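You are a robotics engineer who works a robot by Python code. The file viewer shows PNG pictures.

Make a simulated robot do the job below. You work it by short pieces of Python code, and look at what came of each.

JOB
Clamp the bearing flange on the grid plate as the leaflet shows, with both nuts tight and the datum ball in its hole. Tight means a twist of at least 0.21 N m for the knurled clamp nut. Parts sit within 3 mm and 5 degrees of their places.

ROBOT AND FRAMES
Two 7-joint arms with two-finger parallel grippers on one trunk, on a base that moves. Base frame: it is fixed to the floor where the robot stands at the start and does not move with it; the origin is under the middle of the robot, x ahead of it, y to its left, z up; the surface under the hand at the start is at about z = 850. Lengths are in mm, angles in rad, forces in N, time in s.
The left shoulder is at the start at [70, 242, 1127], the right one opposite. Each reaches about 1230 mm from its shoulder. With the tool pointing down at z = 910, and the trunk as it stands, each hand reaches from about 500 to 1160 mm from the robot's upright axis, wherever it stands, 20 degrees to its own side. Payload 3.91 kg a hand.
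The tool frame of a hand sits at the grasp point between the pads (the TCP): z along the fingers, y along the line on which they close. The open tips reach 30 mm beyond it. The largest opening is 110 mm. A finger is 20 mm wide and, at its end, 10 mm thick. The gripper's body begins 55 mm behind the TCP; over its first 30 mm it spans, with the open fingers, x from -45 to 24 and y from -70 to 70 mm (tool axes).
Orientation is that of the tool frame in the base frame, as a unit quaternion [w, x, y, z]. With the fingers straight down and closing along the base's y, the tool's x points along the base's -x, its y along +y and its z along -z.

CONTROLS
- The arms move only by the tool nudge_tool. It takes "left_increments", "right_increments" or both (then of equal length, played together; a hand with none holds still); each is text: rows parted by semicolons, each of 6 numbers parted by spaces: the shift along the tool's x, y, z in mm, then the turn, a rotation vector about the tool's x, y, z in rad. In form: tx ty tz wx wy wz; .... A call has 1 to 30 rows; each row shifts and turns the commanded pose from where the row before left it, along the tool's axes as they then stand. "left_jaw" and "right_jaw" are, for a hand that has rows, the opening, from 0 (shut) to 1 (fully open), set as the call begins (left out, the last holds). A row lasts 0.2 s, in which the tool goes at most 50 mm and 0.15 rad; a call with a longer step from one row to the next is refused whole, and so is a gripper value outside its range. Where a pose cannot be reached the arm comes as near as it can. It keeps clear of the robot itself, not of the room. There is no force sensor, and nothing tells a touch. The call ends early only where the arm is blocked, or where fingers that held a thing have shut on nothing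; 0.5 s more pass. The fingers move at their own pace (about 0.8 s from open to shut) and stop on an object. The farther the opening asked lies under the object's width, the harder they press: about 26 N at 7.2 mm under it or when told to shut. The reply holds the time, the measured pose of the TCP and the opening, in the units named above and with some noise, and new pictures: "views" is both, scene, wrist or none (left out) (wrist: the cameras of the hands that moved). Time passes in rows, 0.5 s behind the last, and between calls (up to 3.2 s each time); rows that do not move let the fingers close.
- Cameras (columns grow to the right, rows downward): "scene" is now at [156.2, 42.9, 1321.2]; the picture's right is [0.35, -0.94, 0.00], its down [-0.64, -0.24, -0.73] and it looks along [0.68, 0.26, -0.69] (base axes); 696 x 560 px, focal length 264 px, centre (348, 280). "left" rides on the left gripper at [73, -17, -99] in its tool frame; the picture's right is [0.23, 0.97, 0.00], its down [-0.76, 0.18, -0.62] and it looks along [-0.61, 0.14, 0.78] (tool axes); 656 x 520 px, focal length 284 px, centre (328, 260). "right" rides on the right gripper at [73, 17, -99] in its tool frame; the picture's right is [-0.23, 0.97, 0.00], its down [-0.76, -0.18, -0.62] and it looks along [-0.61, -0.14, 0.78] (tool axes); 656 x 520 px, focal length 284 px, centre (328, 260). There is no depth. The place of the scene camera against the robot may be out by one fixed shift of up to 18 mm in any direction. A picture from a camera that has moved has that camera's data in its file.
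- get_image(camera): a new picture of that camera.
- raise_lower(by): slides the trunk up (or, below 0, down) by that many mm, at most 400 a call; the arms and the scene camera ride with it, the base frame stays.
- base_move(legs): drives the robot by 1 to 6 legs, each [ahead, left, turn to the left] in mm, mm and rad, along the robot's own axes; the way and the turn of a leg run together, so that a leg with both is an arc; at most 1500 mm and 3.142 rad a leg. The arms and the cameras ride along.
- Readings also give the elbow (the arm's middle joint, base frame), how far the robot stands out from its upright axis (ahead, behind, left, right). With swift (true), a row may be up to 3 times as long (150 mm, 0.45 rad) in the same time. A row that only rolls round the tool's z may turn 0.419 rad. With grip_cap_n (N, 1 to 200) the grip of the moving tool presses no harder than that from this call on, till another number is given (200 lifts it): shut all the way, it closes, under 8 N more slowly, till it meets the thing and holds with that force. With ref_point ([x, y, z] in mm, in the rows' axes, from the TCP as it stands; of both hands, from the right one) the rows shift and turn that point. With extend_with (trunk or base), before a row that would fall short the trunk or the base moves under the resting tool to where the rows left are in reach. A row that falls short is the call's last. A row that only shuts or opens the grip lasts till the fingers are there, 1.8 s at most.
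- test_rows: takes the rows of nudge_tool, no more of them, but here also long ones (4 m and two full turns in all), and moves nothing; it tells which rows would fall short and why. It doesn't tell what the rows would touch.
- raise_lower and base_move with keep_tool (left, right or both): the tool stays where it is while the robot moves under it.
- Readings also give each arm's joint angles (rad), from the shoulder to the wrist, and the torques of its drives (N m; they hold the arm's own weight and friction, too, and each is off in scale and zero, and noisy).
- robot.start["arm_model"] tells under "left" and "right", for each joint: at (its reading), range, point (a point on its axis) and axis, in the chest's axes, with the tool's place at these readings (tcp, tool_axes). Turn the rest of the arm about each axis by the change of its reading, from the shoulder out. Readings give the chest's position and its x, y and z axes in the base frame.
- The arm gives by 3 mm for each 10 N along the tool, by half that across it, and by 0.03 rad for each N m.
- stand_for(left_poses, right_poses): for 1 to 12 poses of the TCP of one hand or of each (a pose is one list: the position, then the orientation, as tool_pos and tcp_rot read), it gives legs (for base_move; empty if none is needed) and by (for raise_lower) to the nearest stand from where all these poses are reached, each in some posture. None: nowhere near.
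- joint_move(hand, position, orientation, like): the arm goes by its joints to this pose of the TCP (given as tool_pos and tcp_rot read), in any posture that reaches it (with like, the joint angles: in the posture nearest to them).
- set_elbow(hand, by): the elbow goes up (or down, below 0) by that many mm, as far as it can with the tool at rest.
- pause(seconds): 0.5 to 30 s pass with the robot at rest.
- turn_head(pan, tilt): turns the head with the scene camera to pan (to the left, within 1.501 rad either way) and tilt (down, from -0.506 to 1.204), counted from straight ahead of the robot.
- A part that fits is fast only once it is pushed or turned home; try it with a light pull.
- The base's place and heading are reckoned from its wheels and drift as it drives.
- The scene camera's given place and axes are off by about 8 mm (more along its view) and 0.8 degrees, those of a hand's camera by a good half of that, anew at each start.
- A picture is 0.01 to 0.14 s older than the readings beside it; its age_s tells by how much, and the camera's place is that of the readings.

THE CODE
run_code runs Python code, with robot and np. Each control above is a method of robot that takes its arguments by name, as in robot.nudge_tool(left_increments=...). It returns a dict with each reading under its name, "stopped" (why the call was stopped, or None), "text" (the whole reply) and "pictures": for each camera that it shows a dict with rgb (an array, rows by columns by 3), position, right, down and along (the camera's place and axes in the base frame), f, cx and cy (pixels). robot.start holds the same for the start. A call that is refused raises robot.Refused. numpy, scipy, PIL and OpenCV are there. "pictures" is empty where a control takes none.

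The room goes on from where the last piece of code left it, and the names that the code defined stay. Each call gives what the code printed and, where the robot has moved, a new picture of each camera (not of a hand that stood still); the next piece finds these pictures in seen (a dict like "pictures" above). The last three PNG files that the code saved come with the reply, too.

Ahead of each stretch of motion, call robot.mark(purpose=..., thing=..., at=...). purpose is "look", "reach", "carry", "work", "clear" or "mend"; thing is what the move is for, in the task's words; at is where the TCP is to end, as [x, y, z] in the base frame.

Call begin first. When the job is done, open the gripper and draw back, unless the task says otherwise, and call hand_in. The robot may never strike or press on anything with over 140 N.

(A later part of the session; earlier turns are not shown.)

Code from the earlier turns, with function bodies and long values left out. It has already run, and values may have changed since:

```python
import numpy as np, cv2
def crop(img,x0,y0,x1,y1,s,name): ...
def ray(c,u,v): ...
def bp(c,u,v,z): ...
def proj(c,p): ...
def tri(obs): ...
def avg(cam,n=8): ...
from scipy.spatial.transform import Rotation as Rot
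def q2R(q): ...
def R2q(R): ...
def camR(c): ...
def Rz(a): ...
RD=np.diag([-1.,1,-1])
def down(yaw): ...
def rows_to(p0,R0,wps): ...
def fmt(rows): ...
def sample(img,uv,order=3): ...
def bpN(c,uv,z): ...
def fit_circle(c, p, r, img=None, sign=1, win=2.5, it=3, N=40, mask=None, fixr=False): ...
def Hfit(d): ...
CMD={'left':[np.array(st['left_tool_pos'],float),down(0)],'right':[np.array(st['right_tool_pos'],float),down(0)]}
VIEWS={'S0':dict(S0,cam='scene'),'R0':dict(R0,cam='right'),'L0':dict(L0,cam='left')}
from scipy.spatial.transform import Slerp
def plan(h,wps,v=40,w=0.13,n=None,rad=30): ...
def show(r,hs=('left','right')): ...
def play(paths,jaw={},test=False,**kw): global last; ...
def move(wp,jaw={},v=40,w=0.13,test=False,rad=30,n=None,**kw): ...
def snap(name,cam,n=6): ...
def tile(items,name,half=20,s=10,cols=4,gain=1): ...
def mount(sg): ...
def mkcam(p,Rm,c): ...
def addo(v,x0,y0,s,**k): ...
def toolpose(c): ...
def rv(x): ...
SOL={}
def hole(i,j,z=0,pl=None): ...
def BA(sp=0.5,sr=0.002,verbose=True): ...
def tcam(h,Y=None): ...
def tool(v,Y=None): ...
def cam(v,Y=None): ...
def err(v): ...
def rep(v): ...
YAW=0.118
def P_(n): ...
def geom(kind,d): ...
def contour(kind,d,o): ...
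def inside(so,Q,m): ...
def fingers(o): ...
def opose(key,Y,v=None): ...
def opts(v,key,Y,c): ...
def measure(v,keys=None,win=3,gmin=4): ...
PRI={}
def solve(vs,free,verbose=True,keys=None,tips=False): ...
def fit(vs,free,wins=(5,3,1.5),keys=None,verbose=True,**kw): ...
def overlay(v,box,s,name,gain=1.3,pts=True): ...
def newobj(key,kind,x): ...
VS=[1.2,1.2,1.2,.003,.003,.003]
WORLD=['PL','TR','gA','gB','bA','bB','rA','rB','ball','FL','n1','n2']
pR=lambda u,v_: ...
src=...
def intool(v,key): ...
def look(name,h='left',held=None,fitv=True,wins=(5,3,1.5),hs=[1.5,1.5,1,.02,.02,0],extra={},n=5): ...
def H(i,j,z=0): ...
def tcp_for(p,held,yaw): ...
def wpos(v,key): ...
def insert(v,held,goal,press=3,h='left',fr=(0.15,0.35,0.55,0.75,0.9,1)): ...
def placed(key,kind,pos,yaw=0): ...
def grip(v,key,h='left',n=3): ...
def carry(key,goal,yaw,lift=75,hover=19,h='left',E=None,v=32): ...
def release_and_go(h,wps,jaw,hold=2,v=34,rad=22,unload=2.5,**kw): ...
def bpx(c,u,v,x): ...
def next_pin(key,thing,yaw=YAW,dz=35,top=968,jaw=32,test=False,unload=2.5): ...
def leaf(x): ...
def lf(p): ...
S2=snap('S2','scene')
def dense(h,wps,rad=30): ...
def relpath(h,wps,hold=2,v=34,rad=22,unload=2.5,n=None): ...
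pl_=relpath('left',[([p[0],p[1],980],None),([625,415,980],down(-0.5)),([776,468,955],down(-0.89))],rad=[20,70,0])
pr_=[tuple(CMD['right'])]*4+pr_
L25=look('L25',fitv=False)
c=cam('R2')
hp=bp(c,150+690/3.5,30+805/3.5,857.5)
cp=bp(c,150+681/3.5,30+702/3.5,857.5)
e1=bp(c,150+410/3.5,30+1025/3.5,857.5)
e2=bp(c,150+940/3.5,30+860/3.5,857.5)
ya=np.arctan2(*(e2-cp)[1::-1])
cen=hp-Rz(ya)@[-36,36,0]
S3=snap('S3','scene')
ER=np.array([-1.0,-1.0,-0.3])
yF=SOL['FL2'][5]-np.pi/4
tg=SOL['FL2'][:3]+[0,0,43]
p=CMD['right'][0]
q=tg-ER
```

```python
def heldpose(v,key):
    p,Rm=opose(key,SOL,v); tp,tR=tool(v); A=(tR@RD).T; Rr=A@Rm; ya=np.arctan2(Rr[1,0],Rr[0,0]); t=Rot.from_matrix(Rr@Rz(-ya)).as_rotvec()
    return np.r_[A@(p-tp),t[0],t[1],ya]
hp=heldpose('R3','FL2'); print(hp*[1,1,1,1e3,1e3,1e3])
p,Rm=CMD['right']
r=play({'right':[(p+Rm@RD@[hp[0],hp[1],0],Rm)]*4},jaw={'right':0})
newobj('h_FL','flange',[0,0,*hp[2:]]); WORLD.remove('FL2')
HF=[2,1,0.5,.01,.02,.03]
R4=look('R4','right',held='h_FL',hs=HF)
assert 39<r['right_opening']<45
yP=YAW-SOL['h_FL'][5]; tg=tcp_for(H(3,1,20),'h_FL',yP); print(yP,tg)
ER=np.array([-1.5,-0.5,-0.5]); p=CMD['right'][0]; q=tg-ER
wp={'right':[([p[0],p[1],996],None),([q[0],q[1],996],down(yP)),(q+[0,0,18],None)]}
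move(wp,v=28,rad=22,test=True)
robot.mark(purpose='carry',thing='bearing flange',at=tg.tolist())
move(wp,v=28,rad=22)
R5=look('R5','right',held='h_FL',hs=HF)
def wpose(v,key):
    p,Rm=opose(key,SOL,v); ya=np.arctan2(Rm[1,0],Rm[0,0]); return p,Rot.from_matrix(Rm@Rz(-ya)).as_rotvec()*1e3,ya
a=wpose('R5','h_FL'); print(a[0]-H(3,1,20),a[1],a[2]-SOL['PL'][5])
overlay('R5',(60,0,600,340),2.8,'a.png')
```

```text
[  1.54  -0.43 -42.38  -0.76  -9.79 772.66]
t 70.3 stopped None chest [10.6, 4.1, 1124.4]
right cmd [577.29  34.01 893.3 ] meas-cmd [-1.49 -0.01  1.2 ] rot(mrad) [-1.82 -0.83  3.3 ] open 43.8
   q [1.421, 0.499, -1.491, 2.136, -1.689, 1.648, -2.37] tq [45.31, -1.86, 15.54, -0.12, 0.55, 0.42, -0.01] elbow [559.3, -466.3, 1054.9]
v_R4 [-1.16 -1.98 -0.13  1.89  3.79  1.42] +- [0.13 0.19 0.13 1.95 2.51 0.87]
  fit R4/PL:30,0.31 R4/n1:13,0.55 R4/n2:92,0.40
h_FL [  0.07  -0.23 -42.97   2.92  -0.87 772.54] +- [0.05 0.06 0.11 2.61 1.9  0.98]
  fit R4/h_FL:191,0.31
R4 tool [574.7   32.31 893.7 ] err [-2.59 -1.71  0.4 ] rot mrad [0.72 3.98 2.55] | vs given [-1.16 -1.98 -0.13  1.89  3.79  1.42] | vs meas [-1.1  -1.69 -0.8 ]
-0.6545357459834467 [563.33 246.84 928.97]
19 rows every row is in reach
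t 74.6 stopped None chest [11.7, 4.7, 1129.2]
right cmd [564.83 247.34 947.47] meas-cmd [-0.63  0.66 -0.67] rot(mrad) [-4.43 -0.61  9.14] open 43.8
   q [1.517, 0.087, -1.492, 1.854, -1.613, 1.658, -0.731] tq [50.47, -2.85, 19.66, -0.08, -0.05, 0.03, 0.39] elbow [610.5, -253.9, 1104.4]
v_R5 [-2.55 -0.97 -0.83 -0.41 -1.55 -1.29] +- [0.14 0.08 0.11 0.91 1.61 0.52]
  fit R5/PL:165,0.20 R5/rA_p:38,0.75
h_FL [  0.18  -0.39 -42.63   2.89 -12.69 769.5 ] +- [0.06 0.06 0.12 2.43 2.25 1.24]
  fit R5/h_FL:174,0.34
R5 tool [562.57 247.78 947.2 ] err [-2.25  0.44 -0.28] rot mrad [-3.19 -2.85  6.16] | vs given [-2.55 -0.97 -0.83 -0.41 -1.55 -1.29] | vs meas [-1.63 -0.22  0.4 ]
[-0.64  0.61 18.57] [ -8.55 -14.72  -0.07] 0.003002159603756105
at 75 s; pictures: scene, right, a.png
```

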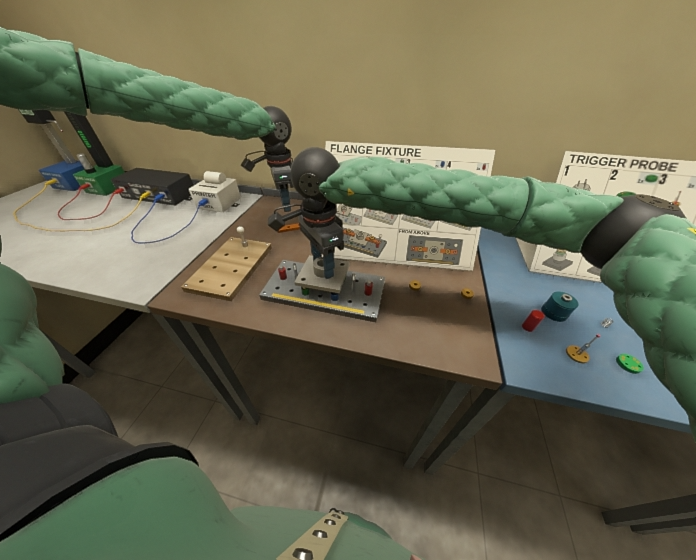

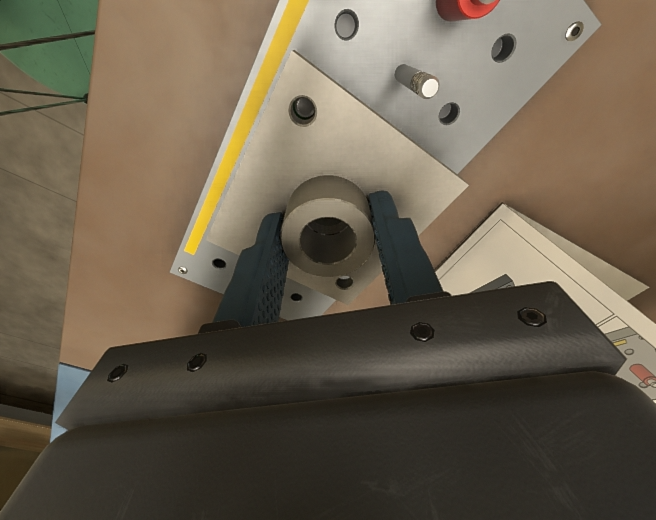

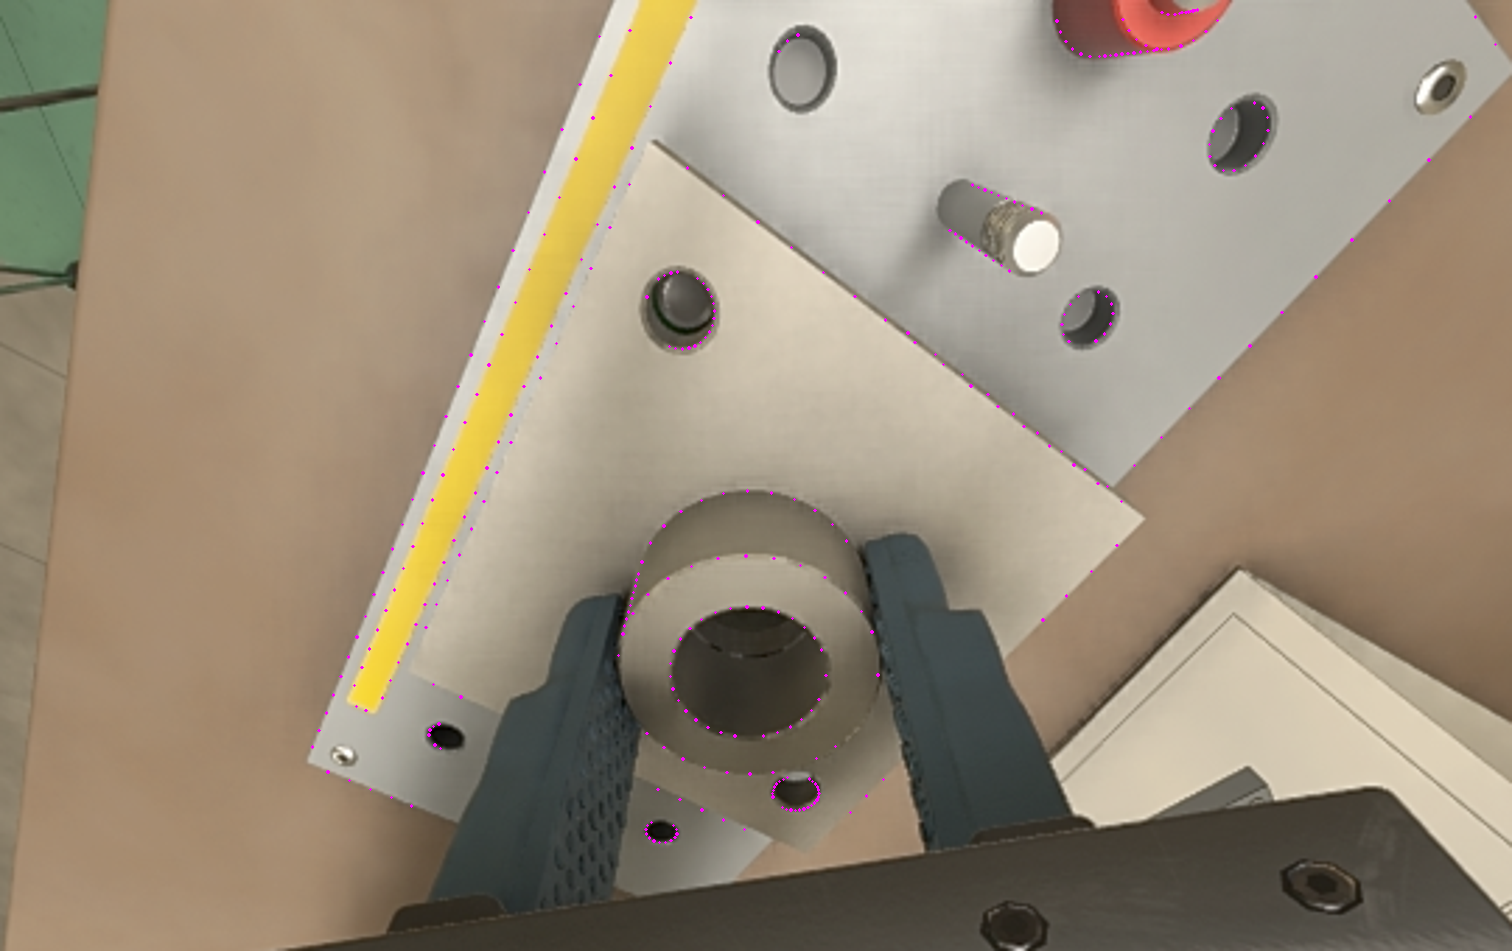

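```python
def insert6(v,held,goal,yaw,h,zs,kt=0.8,ky=1.0):
    # zs: heights above the goal, row by row
    p,t,ya=wpose(v,held); dy=(yaw-ya+np.pi)%(2*np.pi)-np.pi if yaw is not None else 0
    dR=Rz(dy*ky)@rv([-kt*t[0]/1e3,-kt*t[1]/1e3,0]); tp,tR=tool(v); new=np.array(goal)+dR@(tp-p); d=new-tp
    print('delta',d,'rot',1e3*Rot.from_matrix(dR).as_rotvec()); c0,Rm=VIEWS[v]['cmd']
    return play({h:[(c0+d+[0,0,z],dR@Rm) for z in zs]})
insert6('R5','h_FL',H(3,1,20),SOL['PL'][5],'right',(16,12.5,9,6,3,0,-2.5))
R6=look('R6','right',held='h_FL',hs=HF)
a=wpose('R6','h_FL'); print(a[0]-H(3,1,20),a[1],a[2]-SOL['PL'][5])
overlay('R6',(160,0,500,320),4,'a.png',pts=False)
```

```text
delta [  1.14  -0.91 -18.57] rot [ 6.86 11.76 -3.  ]
t 76.2 stopped None chest [8.4, 4.9, 1129.0]
right cmd [565.97 246.43 926.41] meas-cmd [-1.07 -0.13  5.29] rot(mrad) [-2.39 -4.84  2.02] open 43.8
   q [1.497, 0.093, -1.504, 1.852, -1.627, 1.641, -0.733] tq [41.9, -2.43, 11.67, 0.15, -0.33, 0.07, 0.17] elbow [611.5, -255.6, 1090.1]
v_R6 [-1.5  -0.69  1.05  1.28  0.43  0.34] +- [0.16 0.07 0.11 0.88 2.18 0.52]
  fit R6/PL:151,0.29 R6/rA_p:15,1.51
h_FL [  0.47  -0.35 -42.69   3.79 -24.46 771.24] +- [0.06 0.05 0.11 2.26 2.16 1.18]
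  fit R6/h_FL:180,0.33
R6 tool [563.64 246.11 931.63] err [-2.33 -0.32  5.22] rot mrad [-2.76 -1.62  2.42] | vs given [-1.5  -0.69  1.05  1.28  0.43  0.34] | vs meas [-1.26 -0.19 -0.07]
[ 0.12 -0.89  2.93] [ -7.81 -11.56  -0.05] -0.002021877012632442
at 76 s; pictures: scene, right, a.png
```

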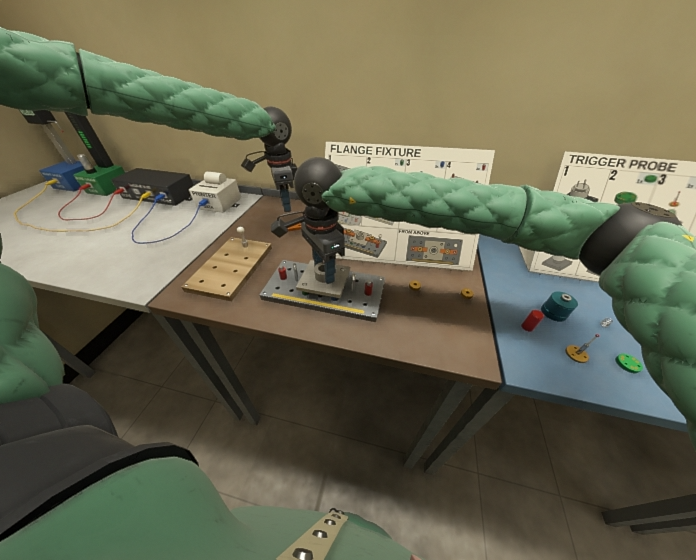

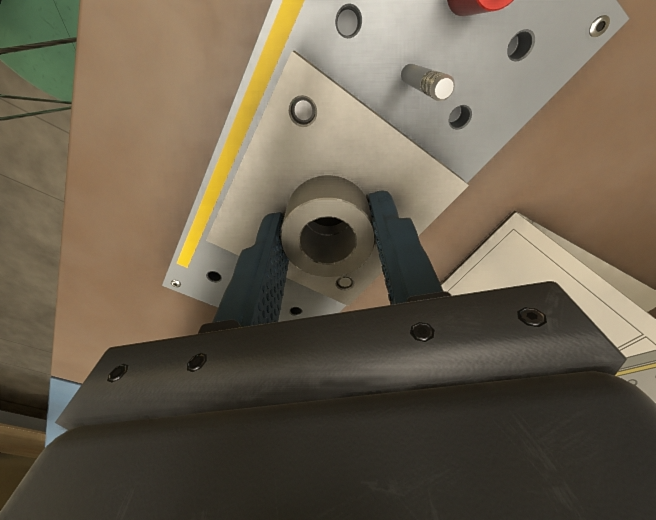

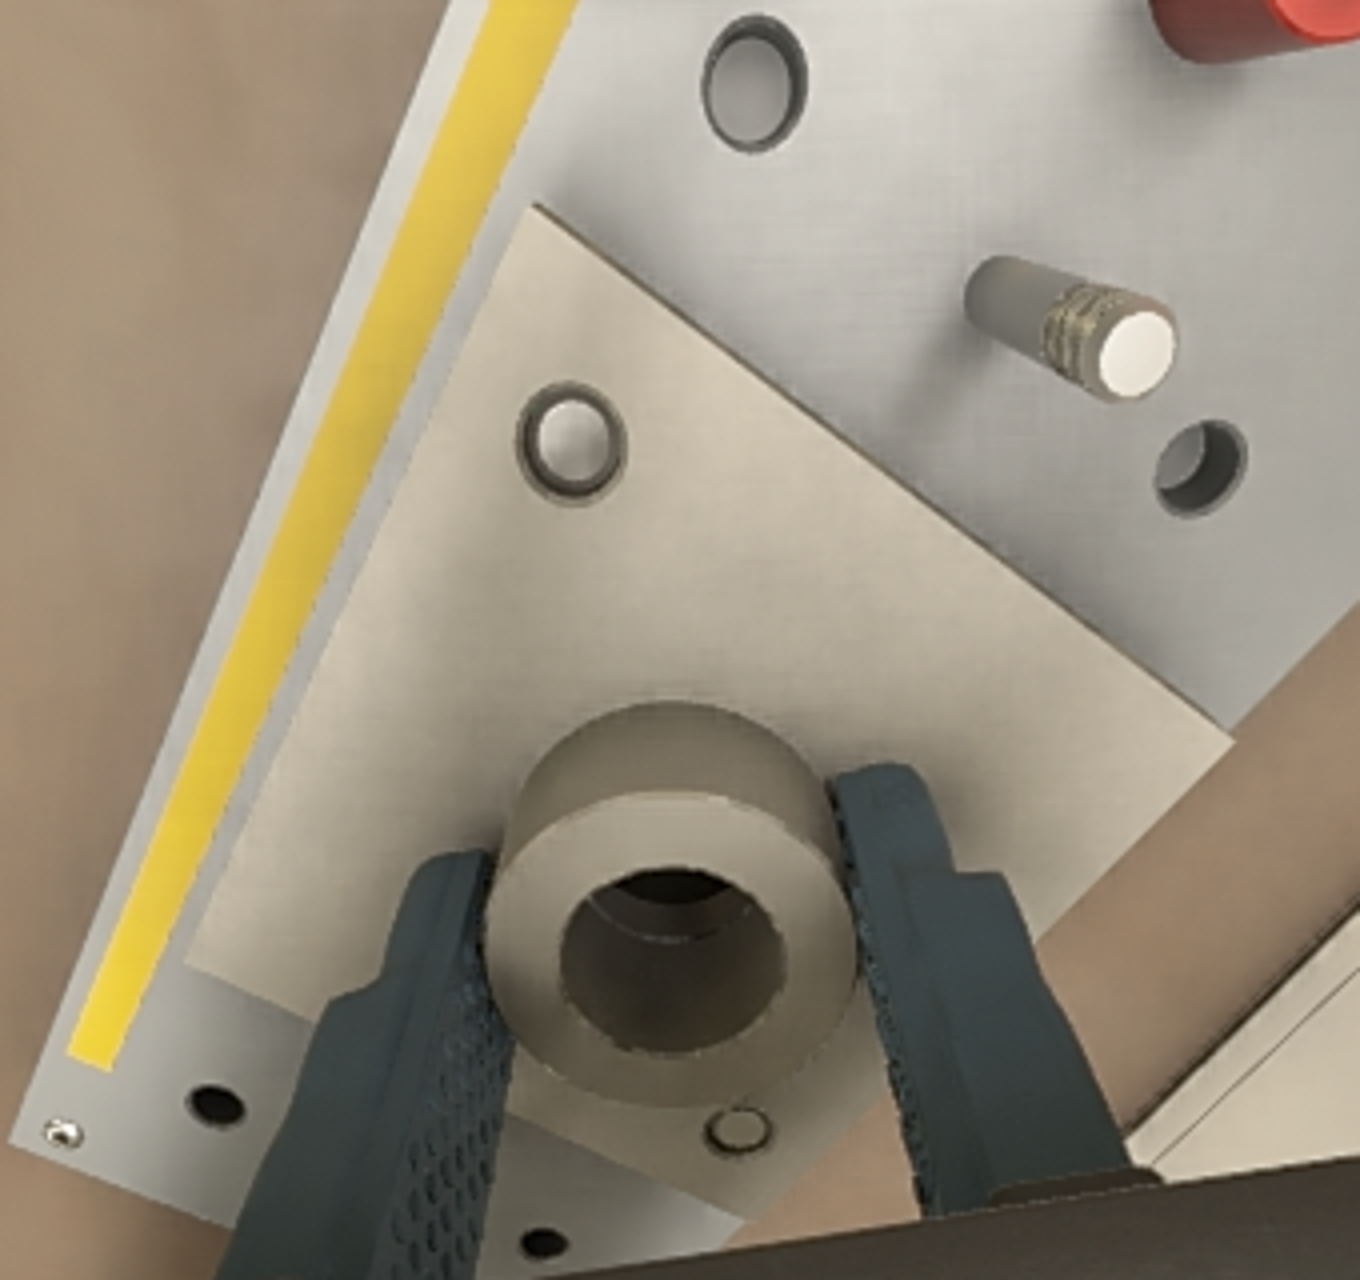

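```python
def zon(c,xy,u,v_):
    o,d=ray(c,u,v_); t=((np.array(xy)-o[:2])@d[:2])/(d[:2]@d[:2]); return o+t*d
cBL=SOL['PL'][:3]+Rz(SOL['PL'][5])@[68,140,0]
print(zon(cam('L2'),cBL[:2],143.6,279.6),zon(cam('L2'),cBL[:2],156.3,262))
cFR=SOL['PL'][:3]+Rz(SOL['PL'][5])@[-68,-140,0]
print(zon(cam('R3'),cFR[:2],150+1267/3.5,30+622/3.5),zon(cam('R3'),cFR[:2],150+1213/3.5,30+570/3.5))
c=cam('R2'); t_=bp(c,150+681/3.5,30+702/3.5,857.5); print(t_,zon(c,t_[:2],150+678/3.5,30+672/3.5))
src=src.replace("('circ',-36,36,t,hr),('circ',36,-36,t,hr)","('circ',-36,36,t-0.8,hr),('circ',36,-36,t-0.8,hr)").replace("('box',-a,a,-b,b,0,t)","('box',-a,a,-b,b,t-10,t)"); exec(src)
PRI['d_flange']=SOL['d_flange'].copy()
vs=['R0','R1','R2','R3','L23']
fit(vs,{**{'v_'+v:VS for v in vs},'d_flange':1.5,'FL':[3,3,0,0,0,.02],'FL2':[3,3,0,0,0,.02],'n1':[2,2,3,0,0,0],'n2':[2,2,3,0,0,0],'d_nut':2},wins=(2,1.5))
fit(['R6'],{'v_R6':VS},keys=['PL'],wins=(2,1.5))
fit(['R6'],{'h_FL':[2,1,2,.02,.03,.03]},keys=['h_FL'],wins=(2,1.5))
a=wpose('R6','h_FL'); print(a[0]-H(3,1,20),a[1],a[2]-SOL['PL'][5],'top',a[0][2]+SOL['d_flange'][1])
c=cam('R6'); print('pin tops',zon(c,H(2,0)[:2],160+573/4,440/4),zon(c,H(4,2)[:2],160+740/4,1127/4))
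```

```text
[614.31 393.76 865.73] [614.21 393.54 848.23]
[512.43  99.57 865.76] [512.17  99.57 848.98]
[526.43 -20.86 857.5 ] [526.5  -20.93 848.37]
v_R0 [-1.56 -0.6  -1.06 -1.25  1.93 -0.56] +- [0.33 0.2  0.18 0.64 1.17 0.34]
v_R1 [-0.59 -1.02 -0.44  0.24 -0.39  0.22] +- [0.3  0.21 0.45 0.72 1.62 0.32]
v_R2 [-1.47 -1.23 -0.35 -0.47  1.39 -0.37] +- [0.25 0.29 0.39 2.4  2.27 1.74]
v_R3 [-1.12 -1.78 -1.1  -0.32  0.76 -0.13] +- [0.13 0.17 0.16 1.39 1.66 0.94]
v_L23 [-1.01  0.15 -0.47  0.8  -0.97  0.52] +- [0.06 0.04 0.08 0.45 0.74 0.29]
d_flange [50.09  8.   21.82 33.42 12.92  5.24 52.11] +- [0.05 0.18 0.04 0.2  0.05 0.02 0.05]
FL [ 523.9   -31.24  850.      0.      0.   1666.48] +- [0.09 0.12 1.21]
FL2 [ 573.75   32.84  850.      0.      0.   1631.33] +- [0.12 0.15 1.21]
n1 [650.42  38.84 848.92   0.     0.     0.  ] +- [0.16 0.1  0.27]
n2 [667.52 -84.68 848.92   0.     0.     0.  ] +- [0.26 0.21 0.38]
d_nut [14.   14.3   4.12] +- [0.04 0.16 0.04]
  fit R0/PL:507,0.20 R0/TR:14,0.10 R0/FL:239,0.11 R0/n1:96,0.20 R0/n2:92,0.14 R1/PL:68,0.31 R1/TR:38,0.07 R1/gA:13,0.24 R1/bA:44,0.25 R1/bB:59,0.13 R1/rA:2,0.27 R1/ball:5,0.26 R1/FL:222,0.11 R1/n1:80,0.22 R1/n2:20,0.23 R2/TR:1,0.65 R2/n2:67,0.16 R2/FL2:76,0.09 R3/PL:18,0.18 R3/FL2:201,0.12 R3/n1:42,0.21 R3/n2:88,0.25 L23/PL:279,0.29 L23/TR:12,0.25 L23/FL:54,0.18 L23/n1:89,0.29 L23/gA_p:130,0.31 L23/gB_p:107,0.30 L23/bA_p:68,0.20 L23/bB_p:69,0.20 L23/rA_p:26,0.30 L23/h_rB:89,0.30
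v_R6 [-1.53 -0.75  0.94  0.59 -0.42 -0.16] +- [0.16 0.07 0.11 0.87 2.1  0.52]
  fit R6/PL:155,0.23
h_FL [  0.33  -0.17 -43.43   4.28 -10.98 773.49] +- [0.05 0.05 0.1  2.08 1.72 1.11]
  fit R6/h_FL:167,0.17
[ 0.13 -0.74  2.09] [ 0.1  -2.02 -0.  ] -0.000341973568517534 top 896.0912211544545
pin tops [523.06 278.07 896.3 ] [603.01 214.88 895.08]
at 76 s; pictures: none, as the robot has not moved
```

```python
newobj('FL_p','flange',[*H(3,1,22),0,0,SOL['PL'][5]]); WORLD.append('FL_p')
for k in('n1','n2'): SOL[k][2]=848.4; PRI[k]=SOL[k].copy()
SOL['d_nut'][1]=14.8
newobj('s1','strap',[775.4,468.9,848,0,0,-0.89]); newobj('s2','strap',[888.5,424.8,848,0,0,0.24]); SOL['d_strap']=np.array([-38,47,10.5,10,4.6,5.4]); PRI['d_strap']=SOL['d_strap'].copy()
WORLD+=['s1','s2']
L26=look('L26',fitv=False)
for v in('R0','S0','S1','S3','L25'): VIEWS[v]['objs']+=['s1']+(['s2'] if v!='R0' else [])
fit(['L26'],{'v_L26':VS},keys=['s1'],wins=(5,3))
fit(['L25'],{'v_L25':VS},keys=['s1'],wins=(5,3))
fit(['L25','L26','R0','S0','S1','S3'],{'v_L25':VS,'v_L26':VS,'s1':[3,3,0,0,0,.05],'s2':[3,3,0,0,0,.05],'d_strap':[2,2,1,0,1,1]},keys=['s1','s2','PL','TR'],wins=(3,2,1.5))
rep('L26'); print(heldpose('L26','s1'))
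c=cam('L26'); print('leaf corners',lf(bp(c,83,188,848)),lf(bp(c,293.5,298,848)),'s2',lf(SOL['s2'][:3]))
print('rail',bp(c,415,330,848),bp(c,656,201,848))
overlay('L26',(200,80,460,320),5,'b.png')
```

```text
L26 tool [775.52 465.16 957.14] err [-0.48 -2.84  2.14] rot mrad [ 0.83 -3.03  3.48] | vs given [0. 0. 0. 0. 0. 0.] | vs meas [-0.08 -0.64  0.44]
v_L26 [-1.84 -1.1  -0.19 -1.01 -0.26 -2.42] +- [0.3  0.29 0.48 2.86 2.83 1.96]
  fit L26/s1:136,0.38
v_L25 [-0.94 -0.11  1.04 -0.84 -0.82 -1.56] +- [0.3  0.29 0.51 2.86 2.82 1.86]
  fit L25/s1:136,0.30
v_L25 [ 0.22  0.28  1.45 -1.14  1.32  0.94] +- [0.29 0.3  0.44 2.8  2.68 2.07]
v_L26 [-0.63 -0.85 -0.21 -0.76  1.39 -0.01] +- [0.3  0.28 0.29 2.8  2.09 2.06]
s1 [ 776.62  469.43  848.      0.      0.   -888.2 ] +- [0.11 0.11 2.12]
s2 [890.02 425.67 848.     0.     0.   235.14] +- [0.26 0.17 6.7 ]
d_strap [-37.78  48.13  11.08  10.     4.5    5.3 ] +- [0.11 0.13 0.04 0.05 0.06]
  fit L25/s1:137,0.11 L25/s2:11,0.40 L26/s1:141,0.13 L26/PL:1,0.10 L26/s2:10,0.42 R0/PL:506,0.20 R0/TR:14,0.10 R0/s1:142,0.17 S0/PL:415,0.20 S0/TR:90,0.10 S0/s1:130,0.30 S0/s2:128,0.26 S1/PL:419,0.20 S1/TR:94,0.10 S1/s1:129,0.22 S1/s2:123,0.28 S3/PL:332,0.20 S3/TR:98,0.10 S3/s1:137,0.31 S3/s2:129,0.23
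L26 tool [774.89 464.31 956.93] err [-1.11 -3.69  1.93] rot mrad [ 0.07 -1.64  3.47] | vs given [-0.63 -0.85 -0.21 -0.76  1.39 -0.01] | vs meas [-0.71 -1.49  0.23]
[  -2.98    4.44 -108.93   -0.      0.     -0.  ]
leaf corners [-3.11 -4.02 -2.  ] [192.29  -2.62  -2.  ] s2 [231.51  62.62  -2.  ]
rail [991.73 427.98 848.  ] [961.11 654.01 848.  ]
at 76 s; pictures: b.png
```

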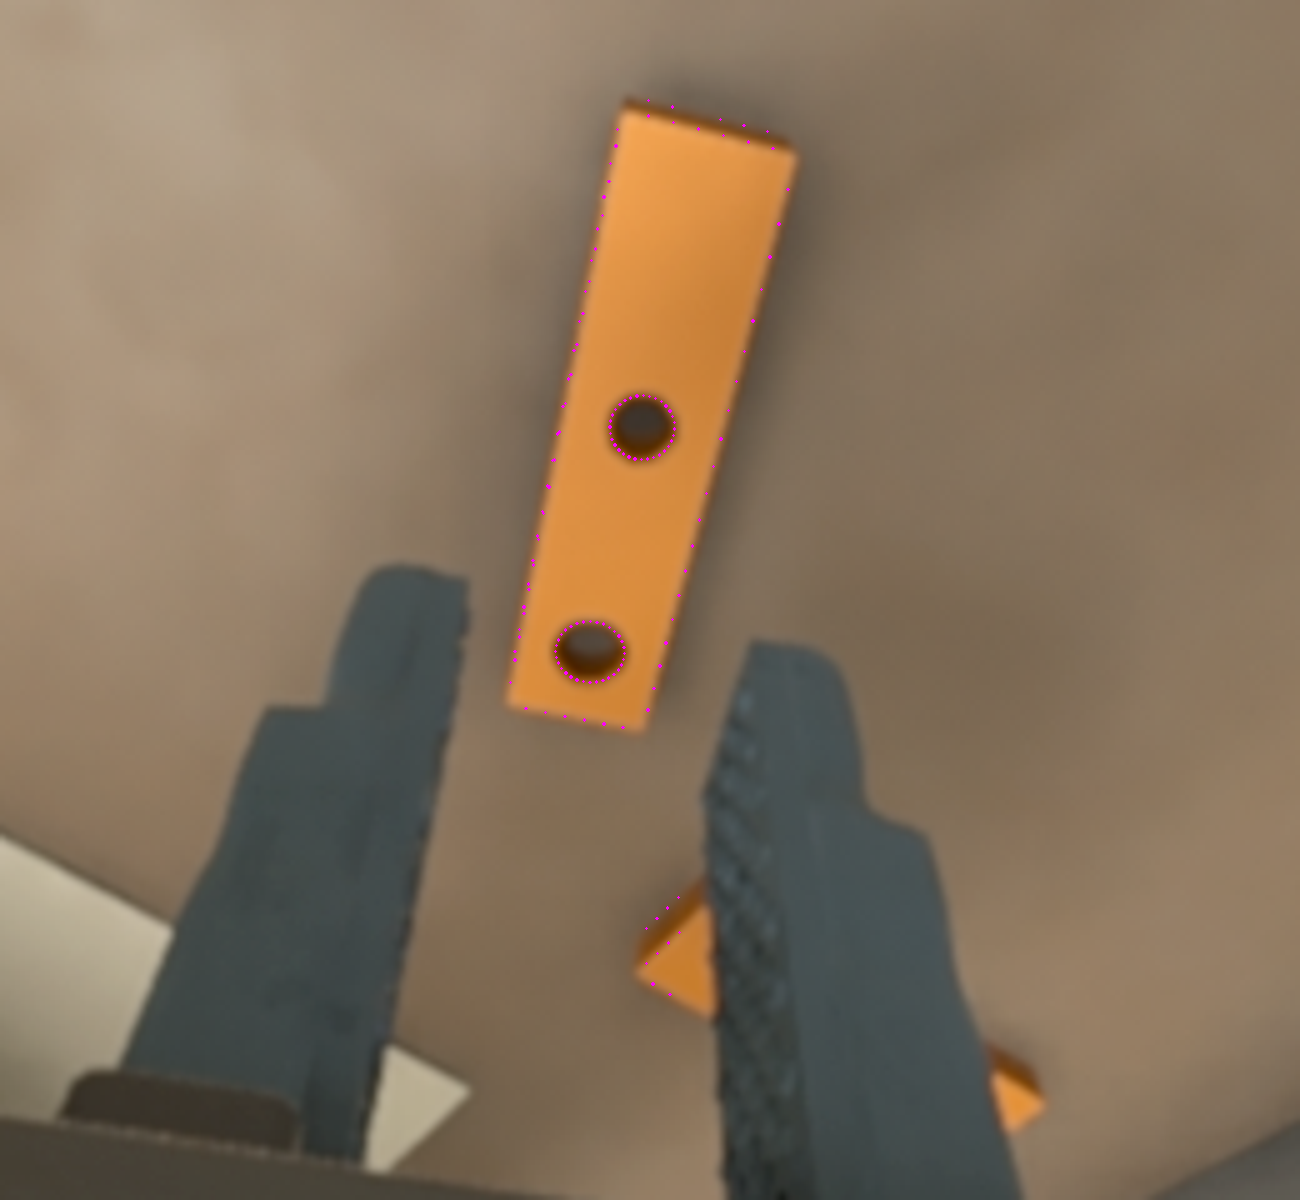

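```python
def spt(k,x,z): return SOL[k][:3]+Rz(SOL[k][5])@[x,0,z]
tgl=spt('s1',12,32.5); EL=np.array([-0.8,-2.5,1.9]); ql=tgl-EL
ER=np.array([-1.5,-1.0,0.3]); tgr=SOL['n2'][:3]+[0,0,34.5]; qr=tgr-ER; p=CMD['right'][0]
pr_=relpath('right',[([p[0],p[1],985],None),([qr[0],qr[1],975],down(0.7)),(qr,None)],unload=5,rad=[22,40,0],v=36)
pl_=plan('left',[(ql+[0,0,35],down(SOL['s1'][5])),(ql,None)],v=16); pl_=[tuple(CMD['left'])]*(len(pr_)-len(pl_))+pl_
play({'left':pl_,'right':pr_},test=True)
robot.mark(purpose='reach',thing='first clamp strap (the right hand goes to a knurled clamp nut)',at=tgl.tolist())
play({'left':pl_,'right':pr_},jaw={'left':38,'right':58})
L27=look('L27'); print(heldpose('L27','s1')*[1,1,1,1e3,1e3,1e3])
R7=look('R7','right'); print(heldpose('R7','n2')*[1,1,1,1e3,1e3,1e3])
overlay('L27',(200,60,460,320),4,'a.png');overlay('R7',(220,130,440,300),6,'b.png')
```

```text
19 rows every row is in reach
t 80.5 stopped None chest [11.4, 2.7, 1126.6]
left cmd [784.99 462.62 878.6 ] meas-cmd [-0.09 -3.02  3.3 ] rot(mrad) [-0.86 -1.81  1.16] open 37.7
   q [-0.97, 2.217, 0.621, 1.714, 1.883, -1.091, -0.342] tq [51.07, 13.12, 22.72, -5.1, -0.09, -0.29, -0.39] elbow [367.9, 663.1, 1295.7]
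right cmd [669.02 -83.68 882.6 ] meas-cmd [-0.02 -1.12  1.5 ] rot(mrad) [-4.44  0.51 -2.12] open 57.7
   q [1.417, 0.698, -1.482, 2.035, -1.691, 1.613, -2.513] tq [46.52, 0.57, 17.6, 1.3, 0.17, 0.07, 0.37] elbow [502.2, -564.1, 1061.3]
v_L27 [-1.03 -0.32  0.46 -0.06  1.87 -0.7 ] +- [0.09 0.08 0.19 2.69 2.67 1.19]
  fit L27/s1:138,0.21
L27 tool [783.59 459.53 882.46] err [-1.4  -3.09  3.86] rot mrad [-0.88 -0.86  1.84] | vs given [-1.03 -0.32  0.46 -0.06  1.87 -0.7 ] | vs meas [-1.31 -0.07  0.56]
[-12.12   0.85 -34.44  -0.11   1.23  -1.84]
v_R7 [-0.83 -1.37 -0.94  4.14 -3.49  3.7 ] +- [0.2  0.11 0.33 1.59 2.35 1.45]
  fit R7/n1:8,0.40 R7/n2:84,0.32 R7/s2:15,0.31
R7 tool [667.27 -86.11 882.67] err [-1.75 -2.43  0.07] rot mrad [-0.2  -4.42  3.12] | vs given [-0.83 -1.37 -0.94  4.14 -3.49  3.7 ] | vs meas [-1.73 -1.31 -1.43]
[   1.01    1.03  -34.27    3.01    3.25 -703.12]
at 80 s; pictures: scene, right, left, a.png, b.png
```

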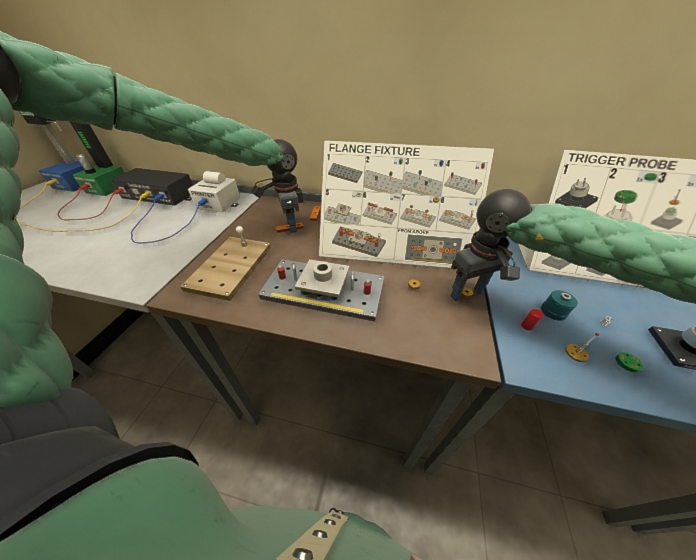

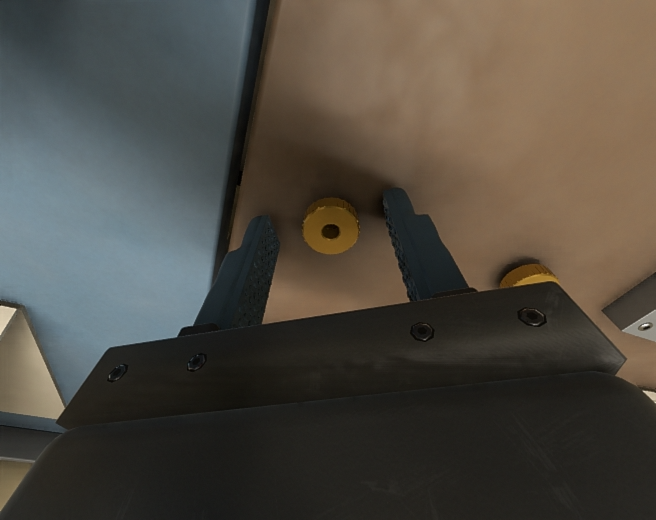

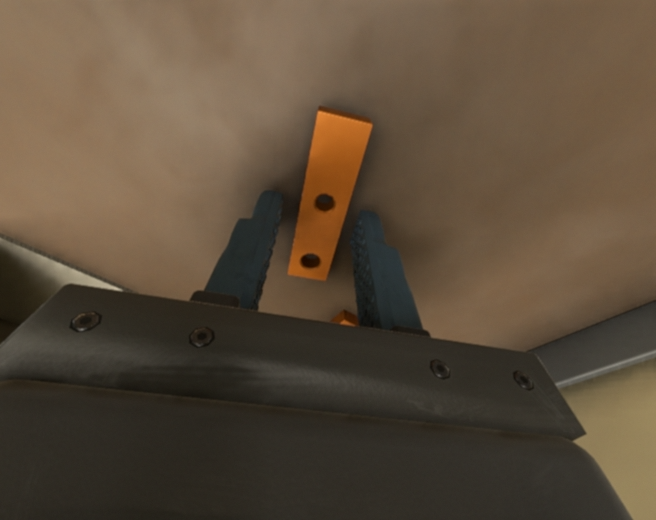

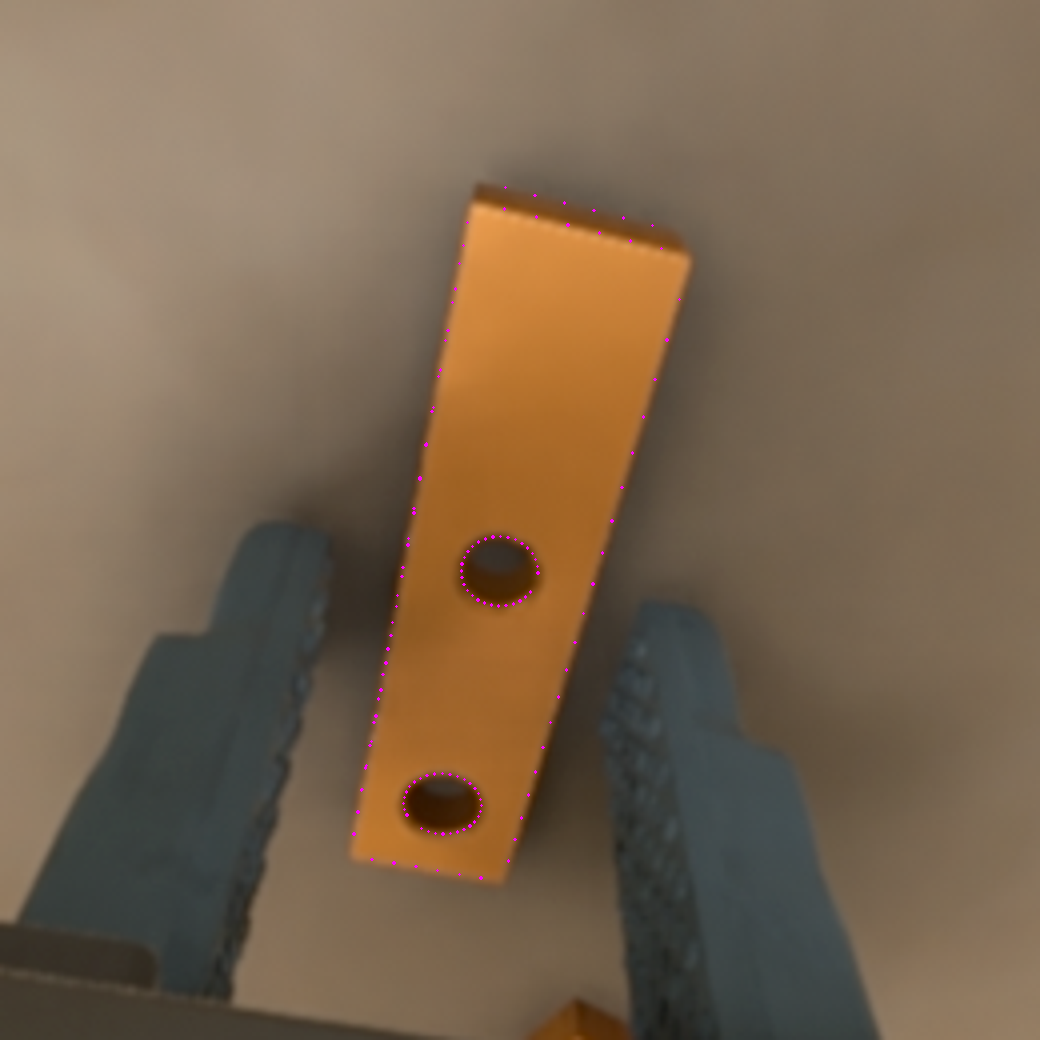

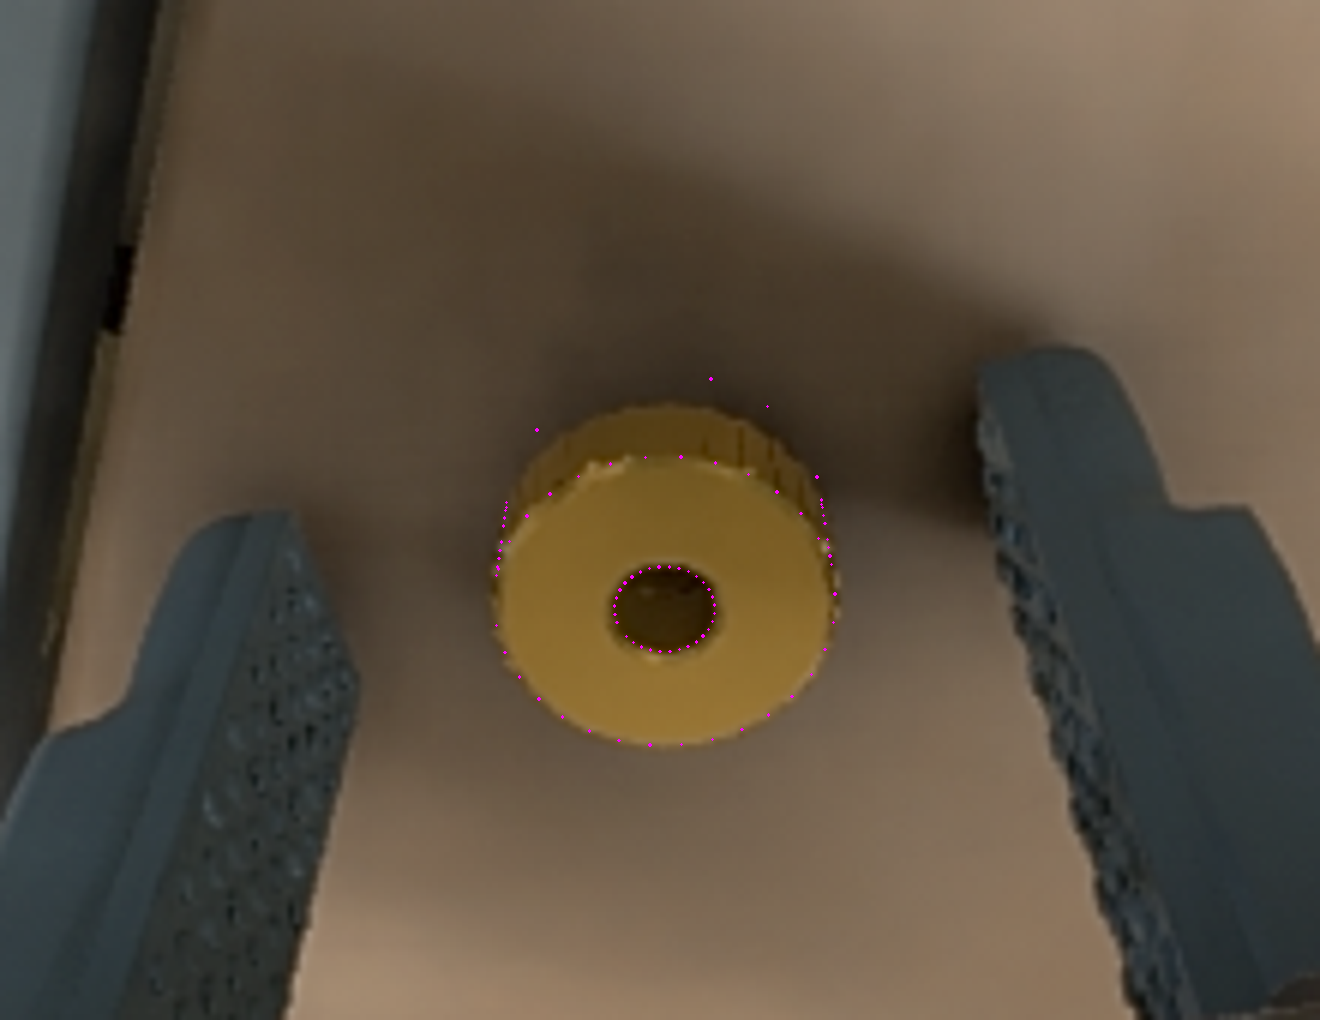

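```python
src=src.replace("[('cyl',0,0,0,d[1],d[0],'stb')],[('circ',0,0,d[1],d[2])]","[('cyl',0,0,d[3],d[1],d[0],'stb')],[('circ',0,0,d[1]-0.4,d[2])]"); exec(src)
SOL['d_nut']=np.r_[SOL['d_nut'],6.]; PRI['d_nut']=SOL['d_nut'].copy()
vs=['R0','R1','R2','R3','R7','L23','L24','L18']
fit(vs,{'v_R7':VS,'n1':[2,2,0,0,0,0],'n2':[2,2,0,0,0,0],'d_nut':2},wins=(3,1.5),keys=['n1','n2'])
hn=heldpose('R7','n2'); hs_=heldpose('L27','s1'); print(hn,hs_)
p,Rm=CMD['left']; p2,R2_=CMD['right']
play({'left':[(p+Rm@RD@[0,hs_[1],0]+[0,0,-2.7],Rm)],'right':[(p2+R2_@RD@[hn[0],hn[1],0]*1.2,R2_)]})
r=play({'left':[tuple(CMD['left'])]*3,'right':[tuple(CMD['right'])]*3},jaw={'left':0,'right':0})
newobj('h_s1','strap',[hs_[0],0.15,-32,0,0,0]); WORLD.remove('s1'); newobj('h_n2','nut',[0,0,hn[2],0,0,0]); WORLD.remove('n2')
HT=[2,.5,1.5,.005,.02,.01]; HN=[2,.5,.3,.005,.02,0]
L28=look('L28',held='h_s1',fitv=False); fit(['L28'],{'h_s1':[2,.5,2,.003,.003,.01]},keys=['h_s1'])
R8=look('R8','right',held='h_n2',fitv=False); fit(['R8'],{'h_n2':HN},keys=['h_n2'])
```

```text
v_R7 [-0.7  -1.47 -0.62 -0.27  1.04  0.56] +- [0.22 0.13 0.37 2.25 2.87 2.25]
n1 [650.55  39.13 848.4    0.     0.     0.  ] +- [0.08 0.05]
n2 [667.69 -84.72 848.4    0.     0.     0.  ] +- [0.1  0.05]
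d_nut [13.91 14.93  4.19  5.54] +- [0.03 0.08 0.03 0.11]
  fit R0/n1:97,0.13 R0/n2:91,0.12 R1/n1:84,0.21 R1/n2:21,0.27 R2/n2:72,0.22 R3/n1:39,0.23 R3/n2:97,0.18 R7/n1:6,0.15 R7/n2:90,0.34 L23/n1:98,0.38 L24/n1:92,0.63 L18/n1:1,0.80
[  1.29   1.08 -34.59   0.    -0.    -0.7 ] [-12.12   0.85 -34.44  -0.     0.    -0.  ]
t 81.0 stopped None chest [10.6, 1.8, 1126.9]
left cmd [785.65 463.16 875.9 ] meas-cmd [ 0.95 -1.66  4.8 ] rot(mrad) [-0.86 -1.81  1.16] open 37.8
   q [-0.976, 2.218, 0.623, 1.707, 1.883, -1.089, -0.346] tq [48.45, 12.46, 21.25, -5.23, -0.12, -0.01, -0.29] elbow [372.8, 660.1, 1294.8]
right cmd [669.37 -81.69 882.6 ] meas-cmd [-2.37 -1.21  2.4 ] rot(mrad) [-4.44  0.51 -2.12] open 57.7
   q [1.417, 0.695, -1.484, 2.035, -1.693, 1.613, -2.508] tq [46.14, -1.38, 14.82, 0.52, -0.17, 0.01, -0.01] elbow [503.1, -559.3, 1060.9]
t 82.2 stopped None chest [11.0, 1.8, 1126.8]
left cmd [785.65 463.16 875.9 ] meas-cmd [ 0.15 -2.46  4.2 ] rot(mrad) [-0.86 -1.81  1.16] open 21.2
   q [-0.976, 2.22, 0.621, 1.707, 1.883, -1.091, -0.346] tq [46.91, 11.58, 19.57, -3.8, 0.07, -0.38, -0.22] elbow [372.9, 660.5, 1295.3]
right cmd [669.37 -81.69 882.6 ] meas-cmd [-1.47 -0.11  0.8 ] rot(mrad) [-5.13  2.39 -2.12] open 27.0
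   q [1.417, 0.693, -1.484, 2.033, -1.691, 1.614, -2.51] tq [47.24, -0.56, 15.61, 0.29, -0.04, 0.18, 0.33] elbow [505.8, -556.6, 1062.1]
L28 tool [786.11 459.49 879.93] err [ 0.45 -3.67  4.03] rot mrad [-1.03  0.24  1.92] | vs given [0. 0. 0. 0. 0. 0.] | vs meas [ 0.31 -1.21 -0.17]
h_s1 [-12.15   0.22 -32.87  -0.01  -0.73   0.78] +- [0.1  0.05 0.2  2.87 2.56 1.64]
  fit L28/h_s1:106,0.20
R8 tool [668.03 -83.98 884.02] err [-1.33 -2.29  1.42] rot mrad [-6.54  0.83 -0.93] | vs given [0. 0. 0. 0. 0. 0.] | vs meas [ 0.13 -2.18  0.62]
h_n2 [  0.51  -0.32 -34.32   0.2  -19.16   0.  ] +- [0.23 0.11 0.27 4.83 9.51]
  fit R8/h_n2:58,0.25
at 82 s; pictures: scene, right, left
```

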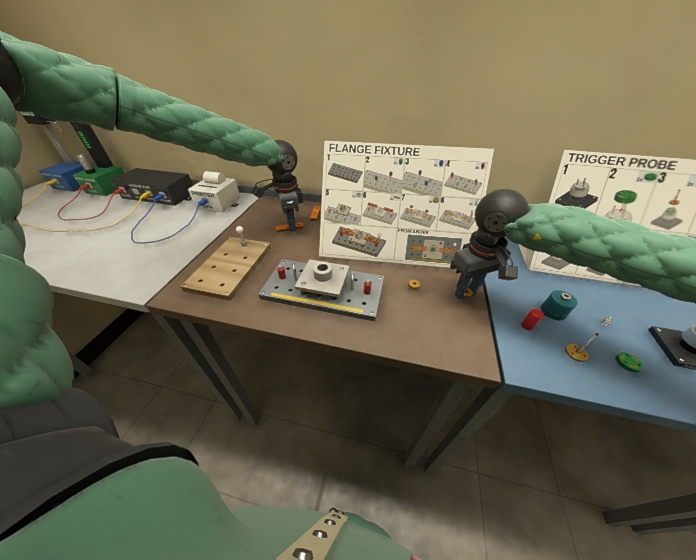

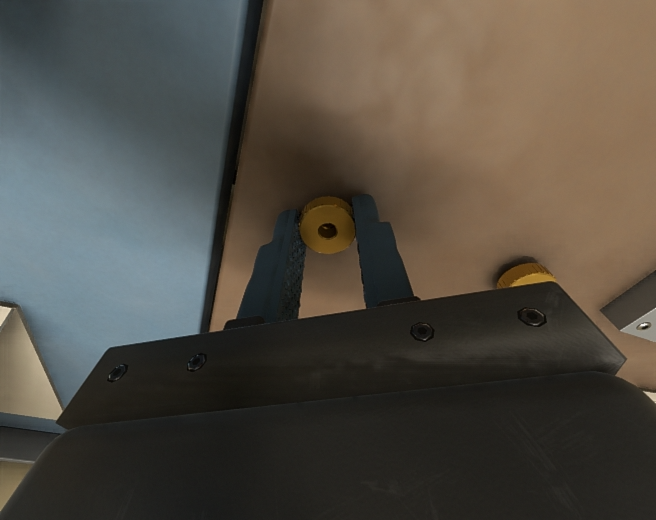

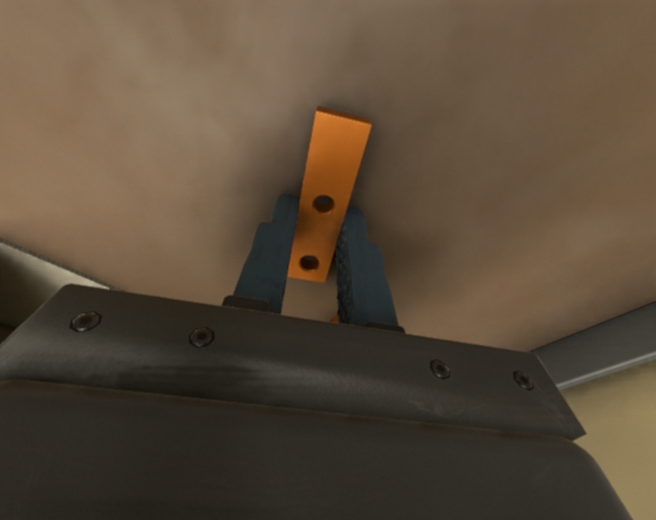

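```python
YAW=SOL['PL'][5]; yS=YAW-np.pi/2; tg=tcp_for(H(5,1,30),'h_s1',yS); EL=np.array([-0.3,-1.5,1.8]); q=tg-EL; p=CMD['left'][0]
wp={'left':[([p[0],p[1],960],None),([625,410,988],down(-1.15)),([q[0],q[1],988],down(yS)),(q+[0,0,31],None)]}
move(wp,v=34,rad=[35,70,14,0],test=True)
robot.mark(purpose='carry',thing='first clamp strap',at=tg.tolist())
move(wp,v=34,rad=[35,70,14,0])
PRI['h_s1']=SOL['h_s1'].copy(); HT=[2,.5,.4,.005,.02,.01]
L29=look('L29',held='h_s1',hs=HT)
a=wpose('L29','h_s1'); print(a[0]-H(5,1,30),a[1],a[2]-yS)
overlay('L29',(120,0,520,320),3.8,'a.png')
```

```text
17 rows every row is in reach
t 86.0 stopped None chest [11.2, 0.8, 1125.2]
left cmd [573.25 164.52 958.07] meas-cmd [ 1.05 -2.42  1.23] rot(mrad) [ 1.49 -1.33  0.64] open 21.2
   q [-0.834, 2.438, 0.789, 2.286, 1.845, -1.047, -0.159] tq [46.37, 8.18, 19.18, -4.46, -0.11, -0.1, -0.3] elbow [404.6, 569.7, 1394.8]
v_L29 [-1.86  0.13  0.26 -0.74  0.22  0.33] +- [0.13 0.08 0.12 1.36 1.14 0.89]
  fit L29/PL:113,0.31 L29/FL_p:77,0.31
h_s1 [-11.86   0.28 -33.35   1.73 -12.31   1.65] +- [0.12 0.06 0.22 4.48 4.66 1.83]
  fit L29/h_s1:100,0.26
L29 tool [572.83 163.15 960.13] err [-0.41 -1.37  2.06] rot mrad [ 0.09 -1.18  1.3 ] | vs given [-1.86  0.13  0.26 -0.74  0.22  0.33] | vs meas [-1.47  1.05  0.83]
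[ 0.01 -0.15 30.78] [-11.92  -4.36   0.02] 0.0029238965868267908
at 86 s; pictures: scene, left, a.png
```

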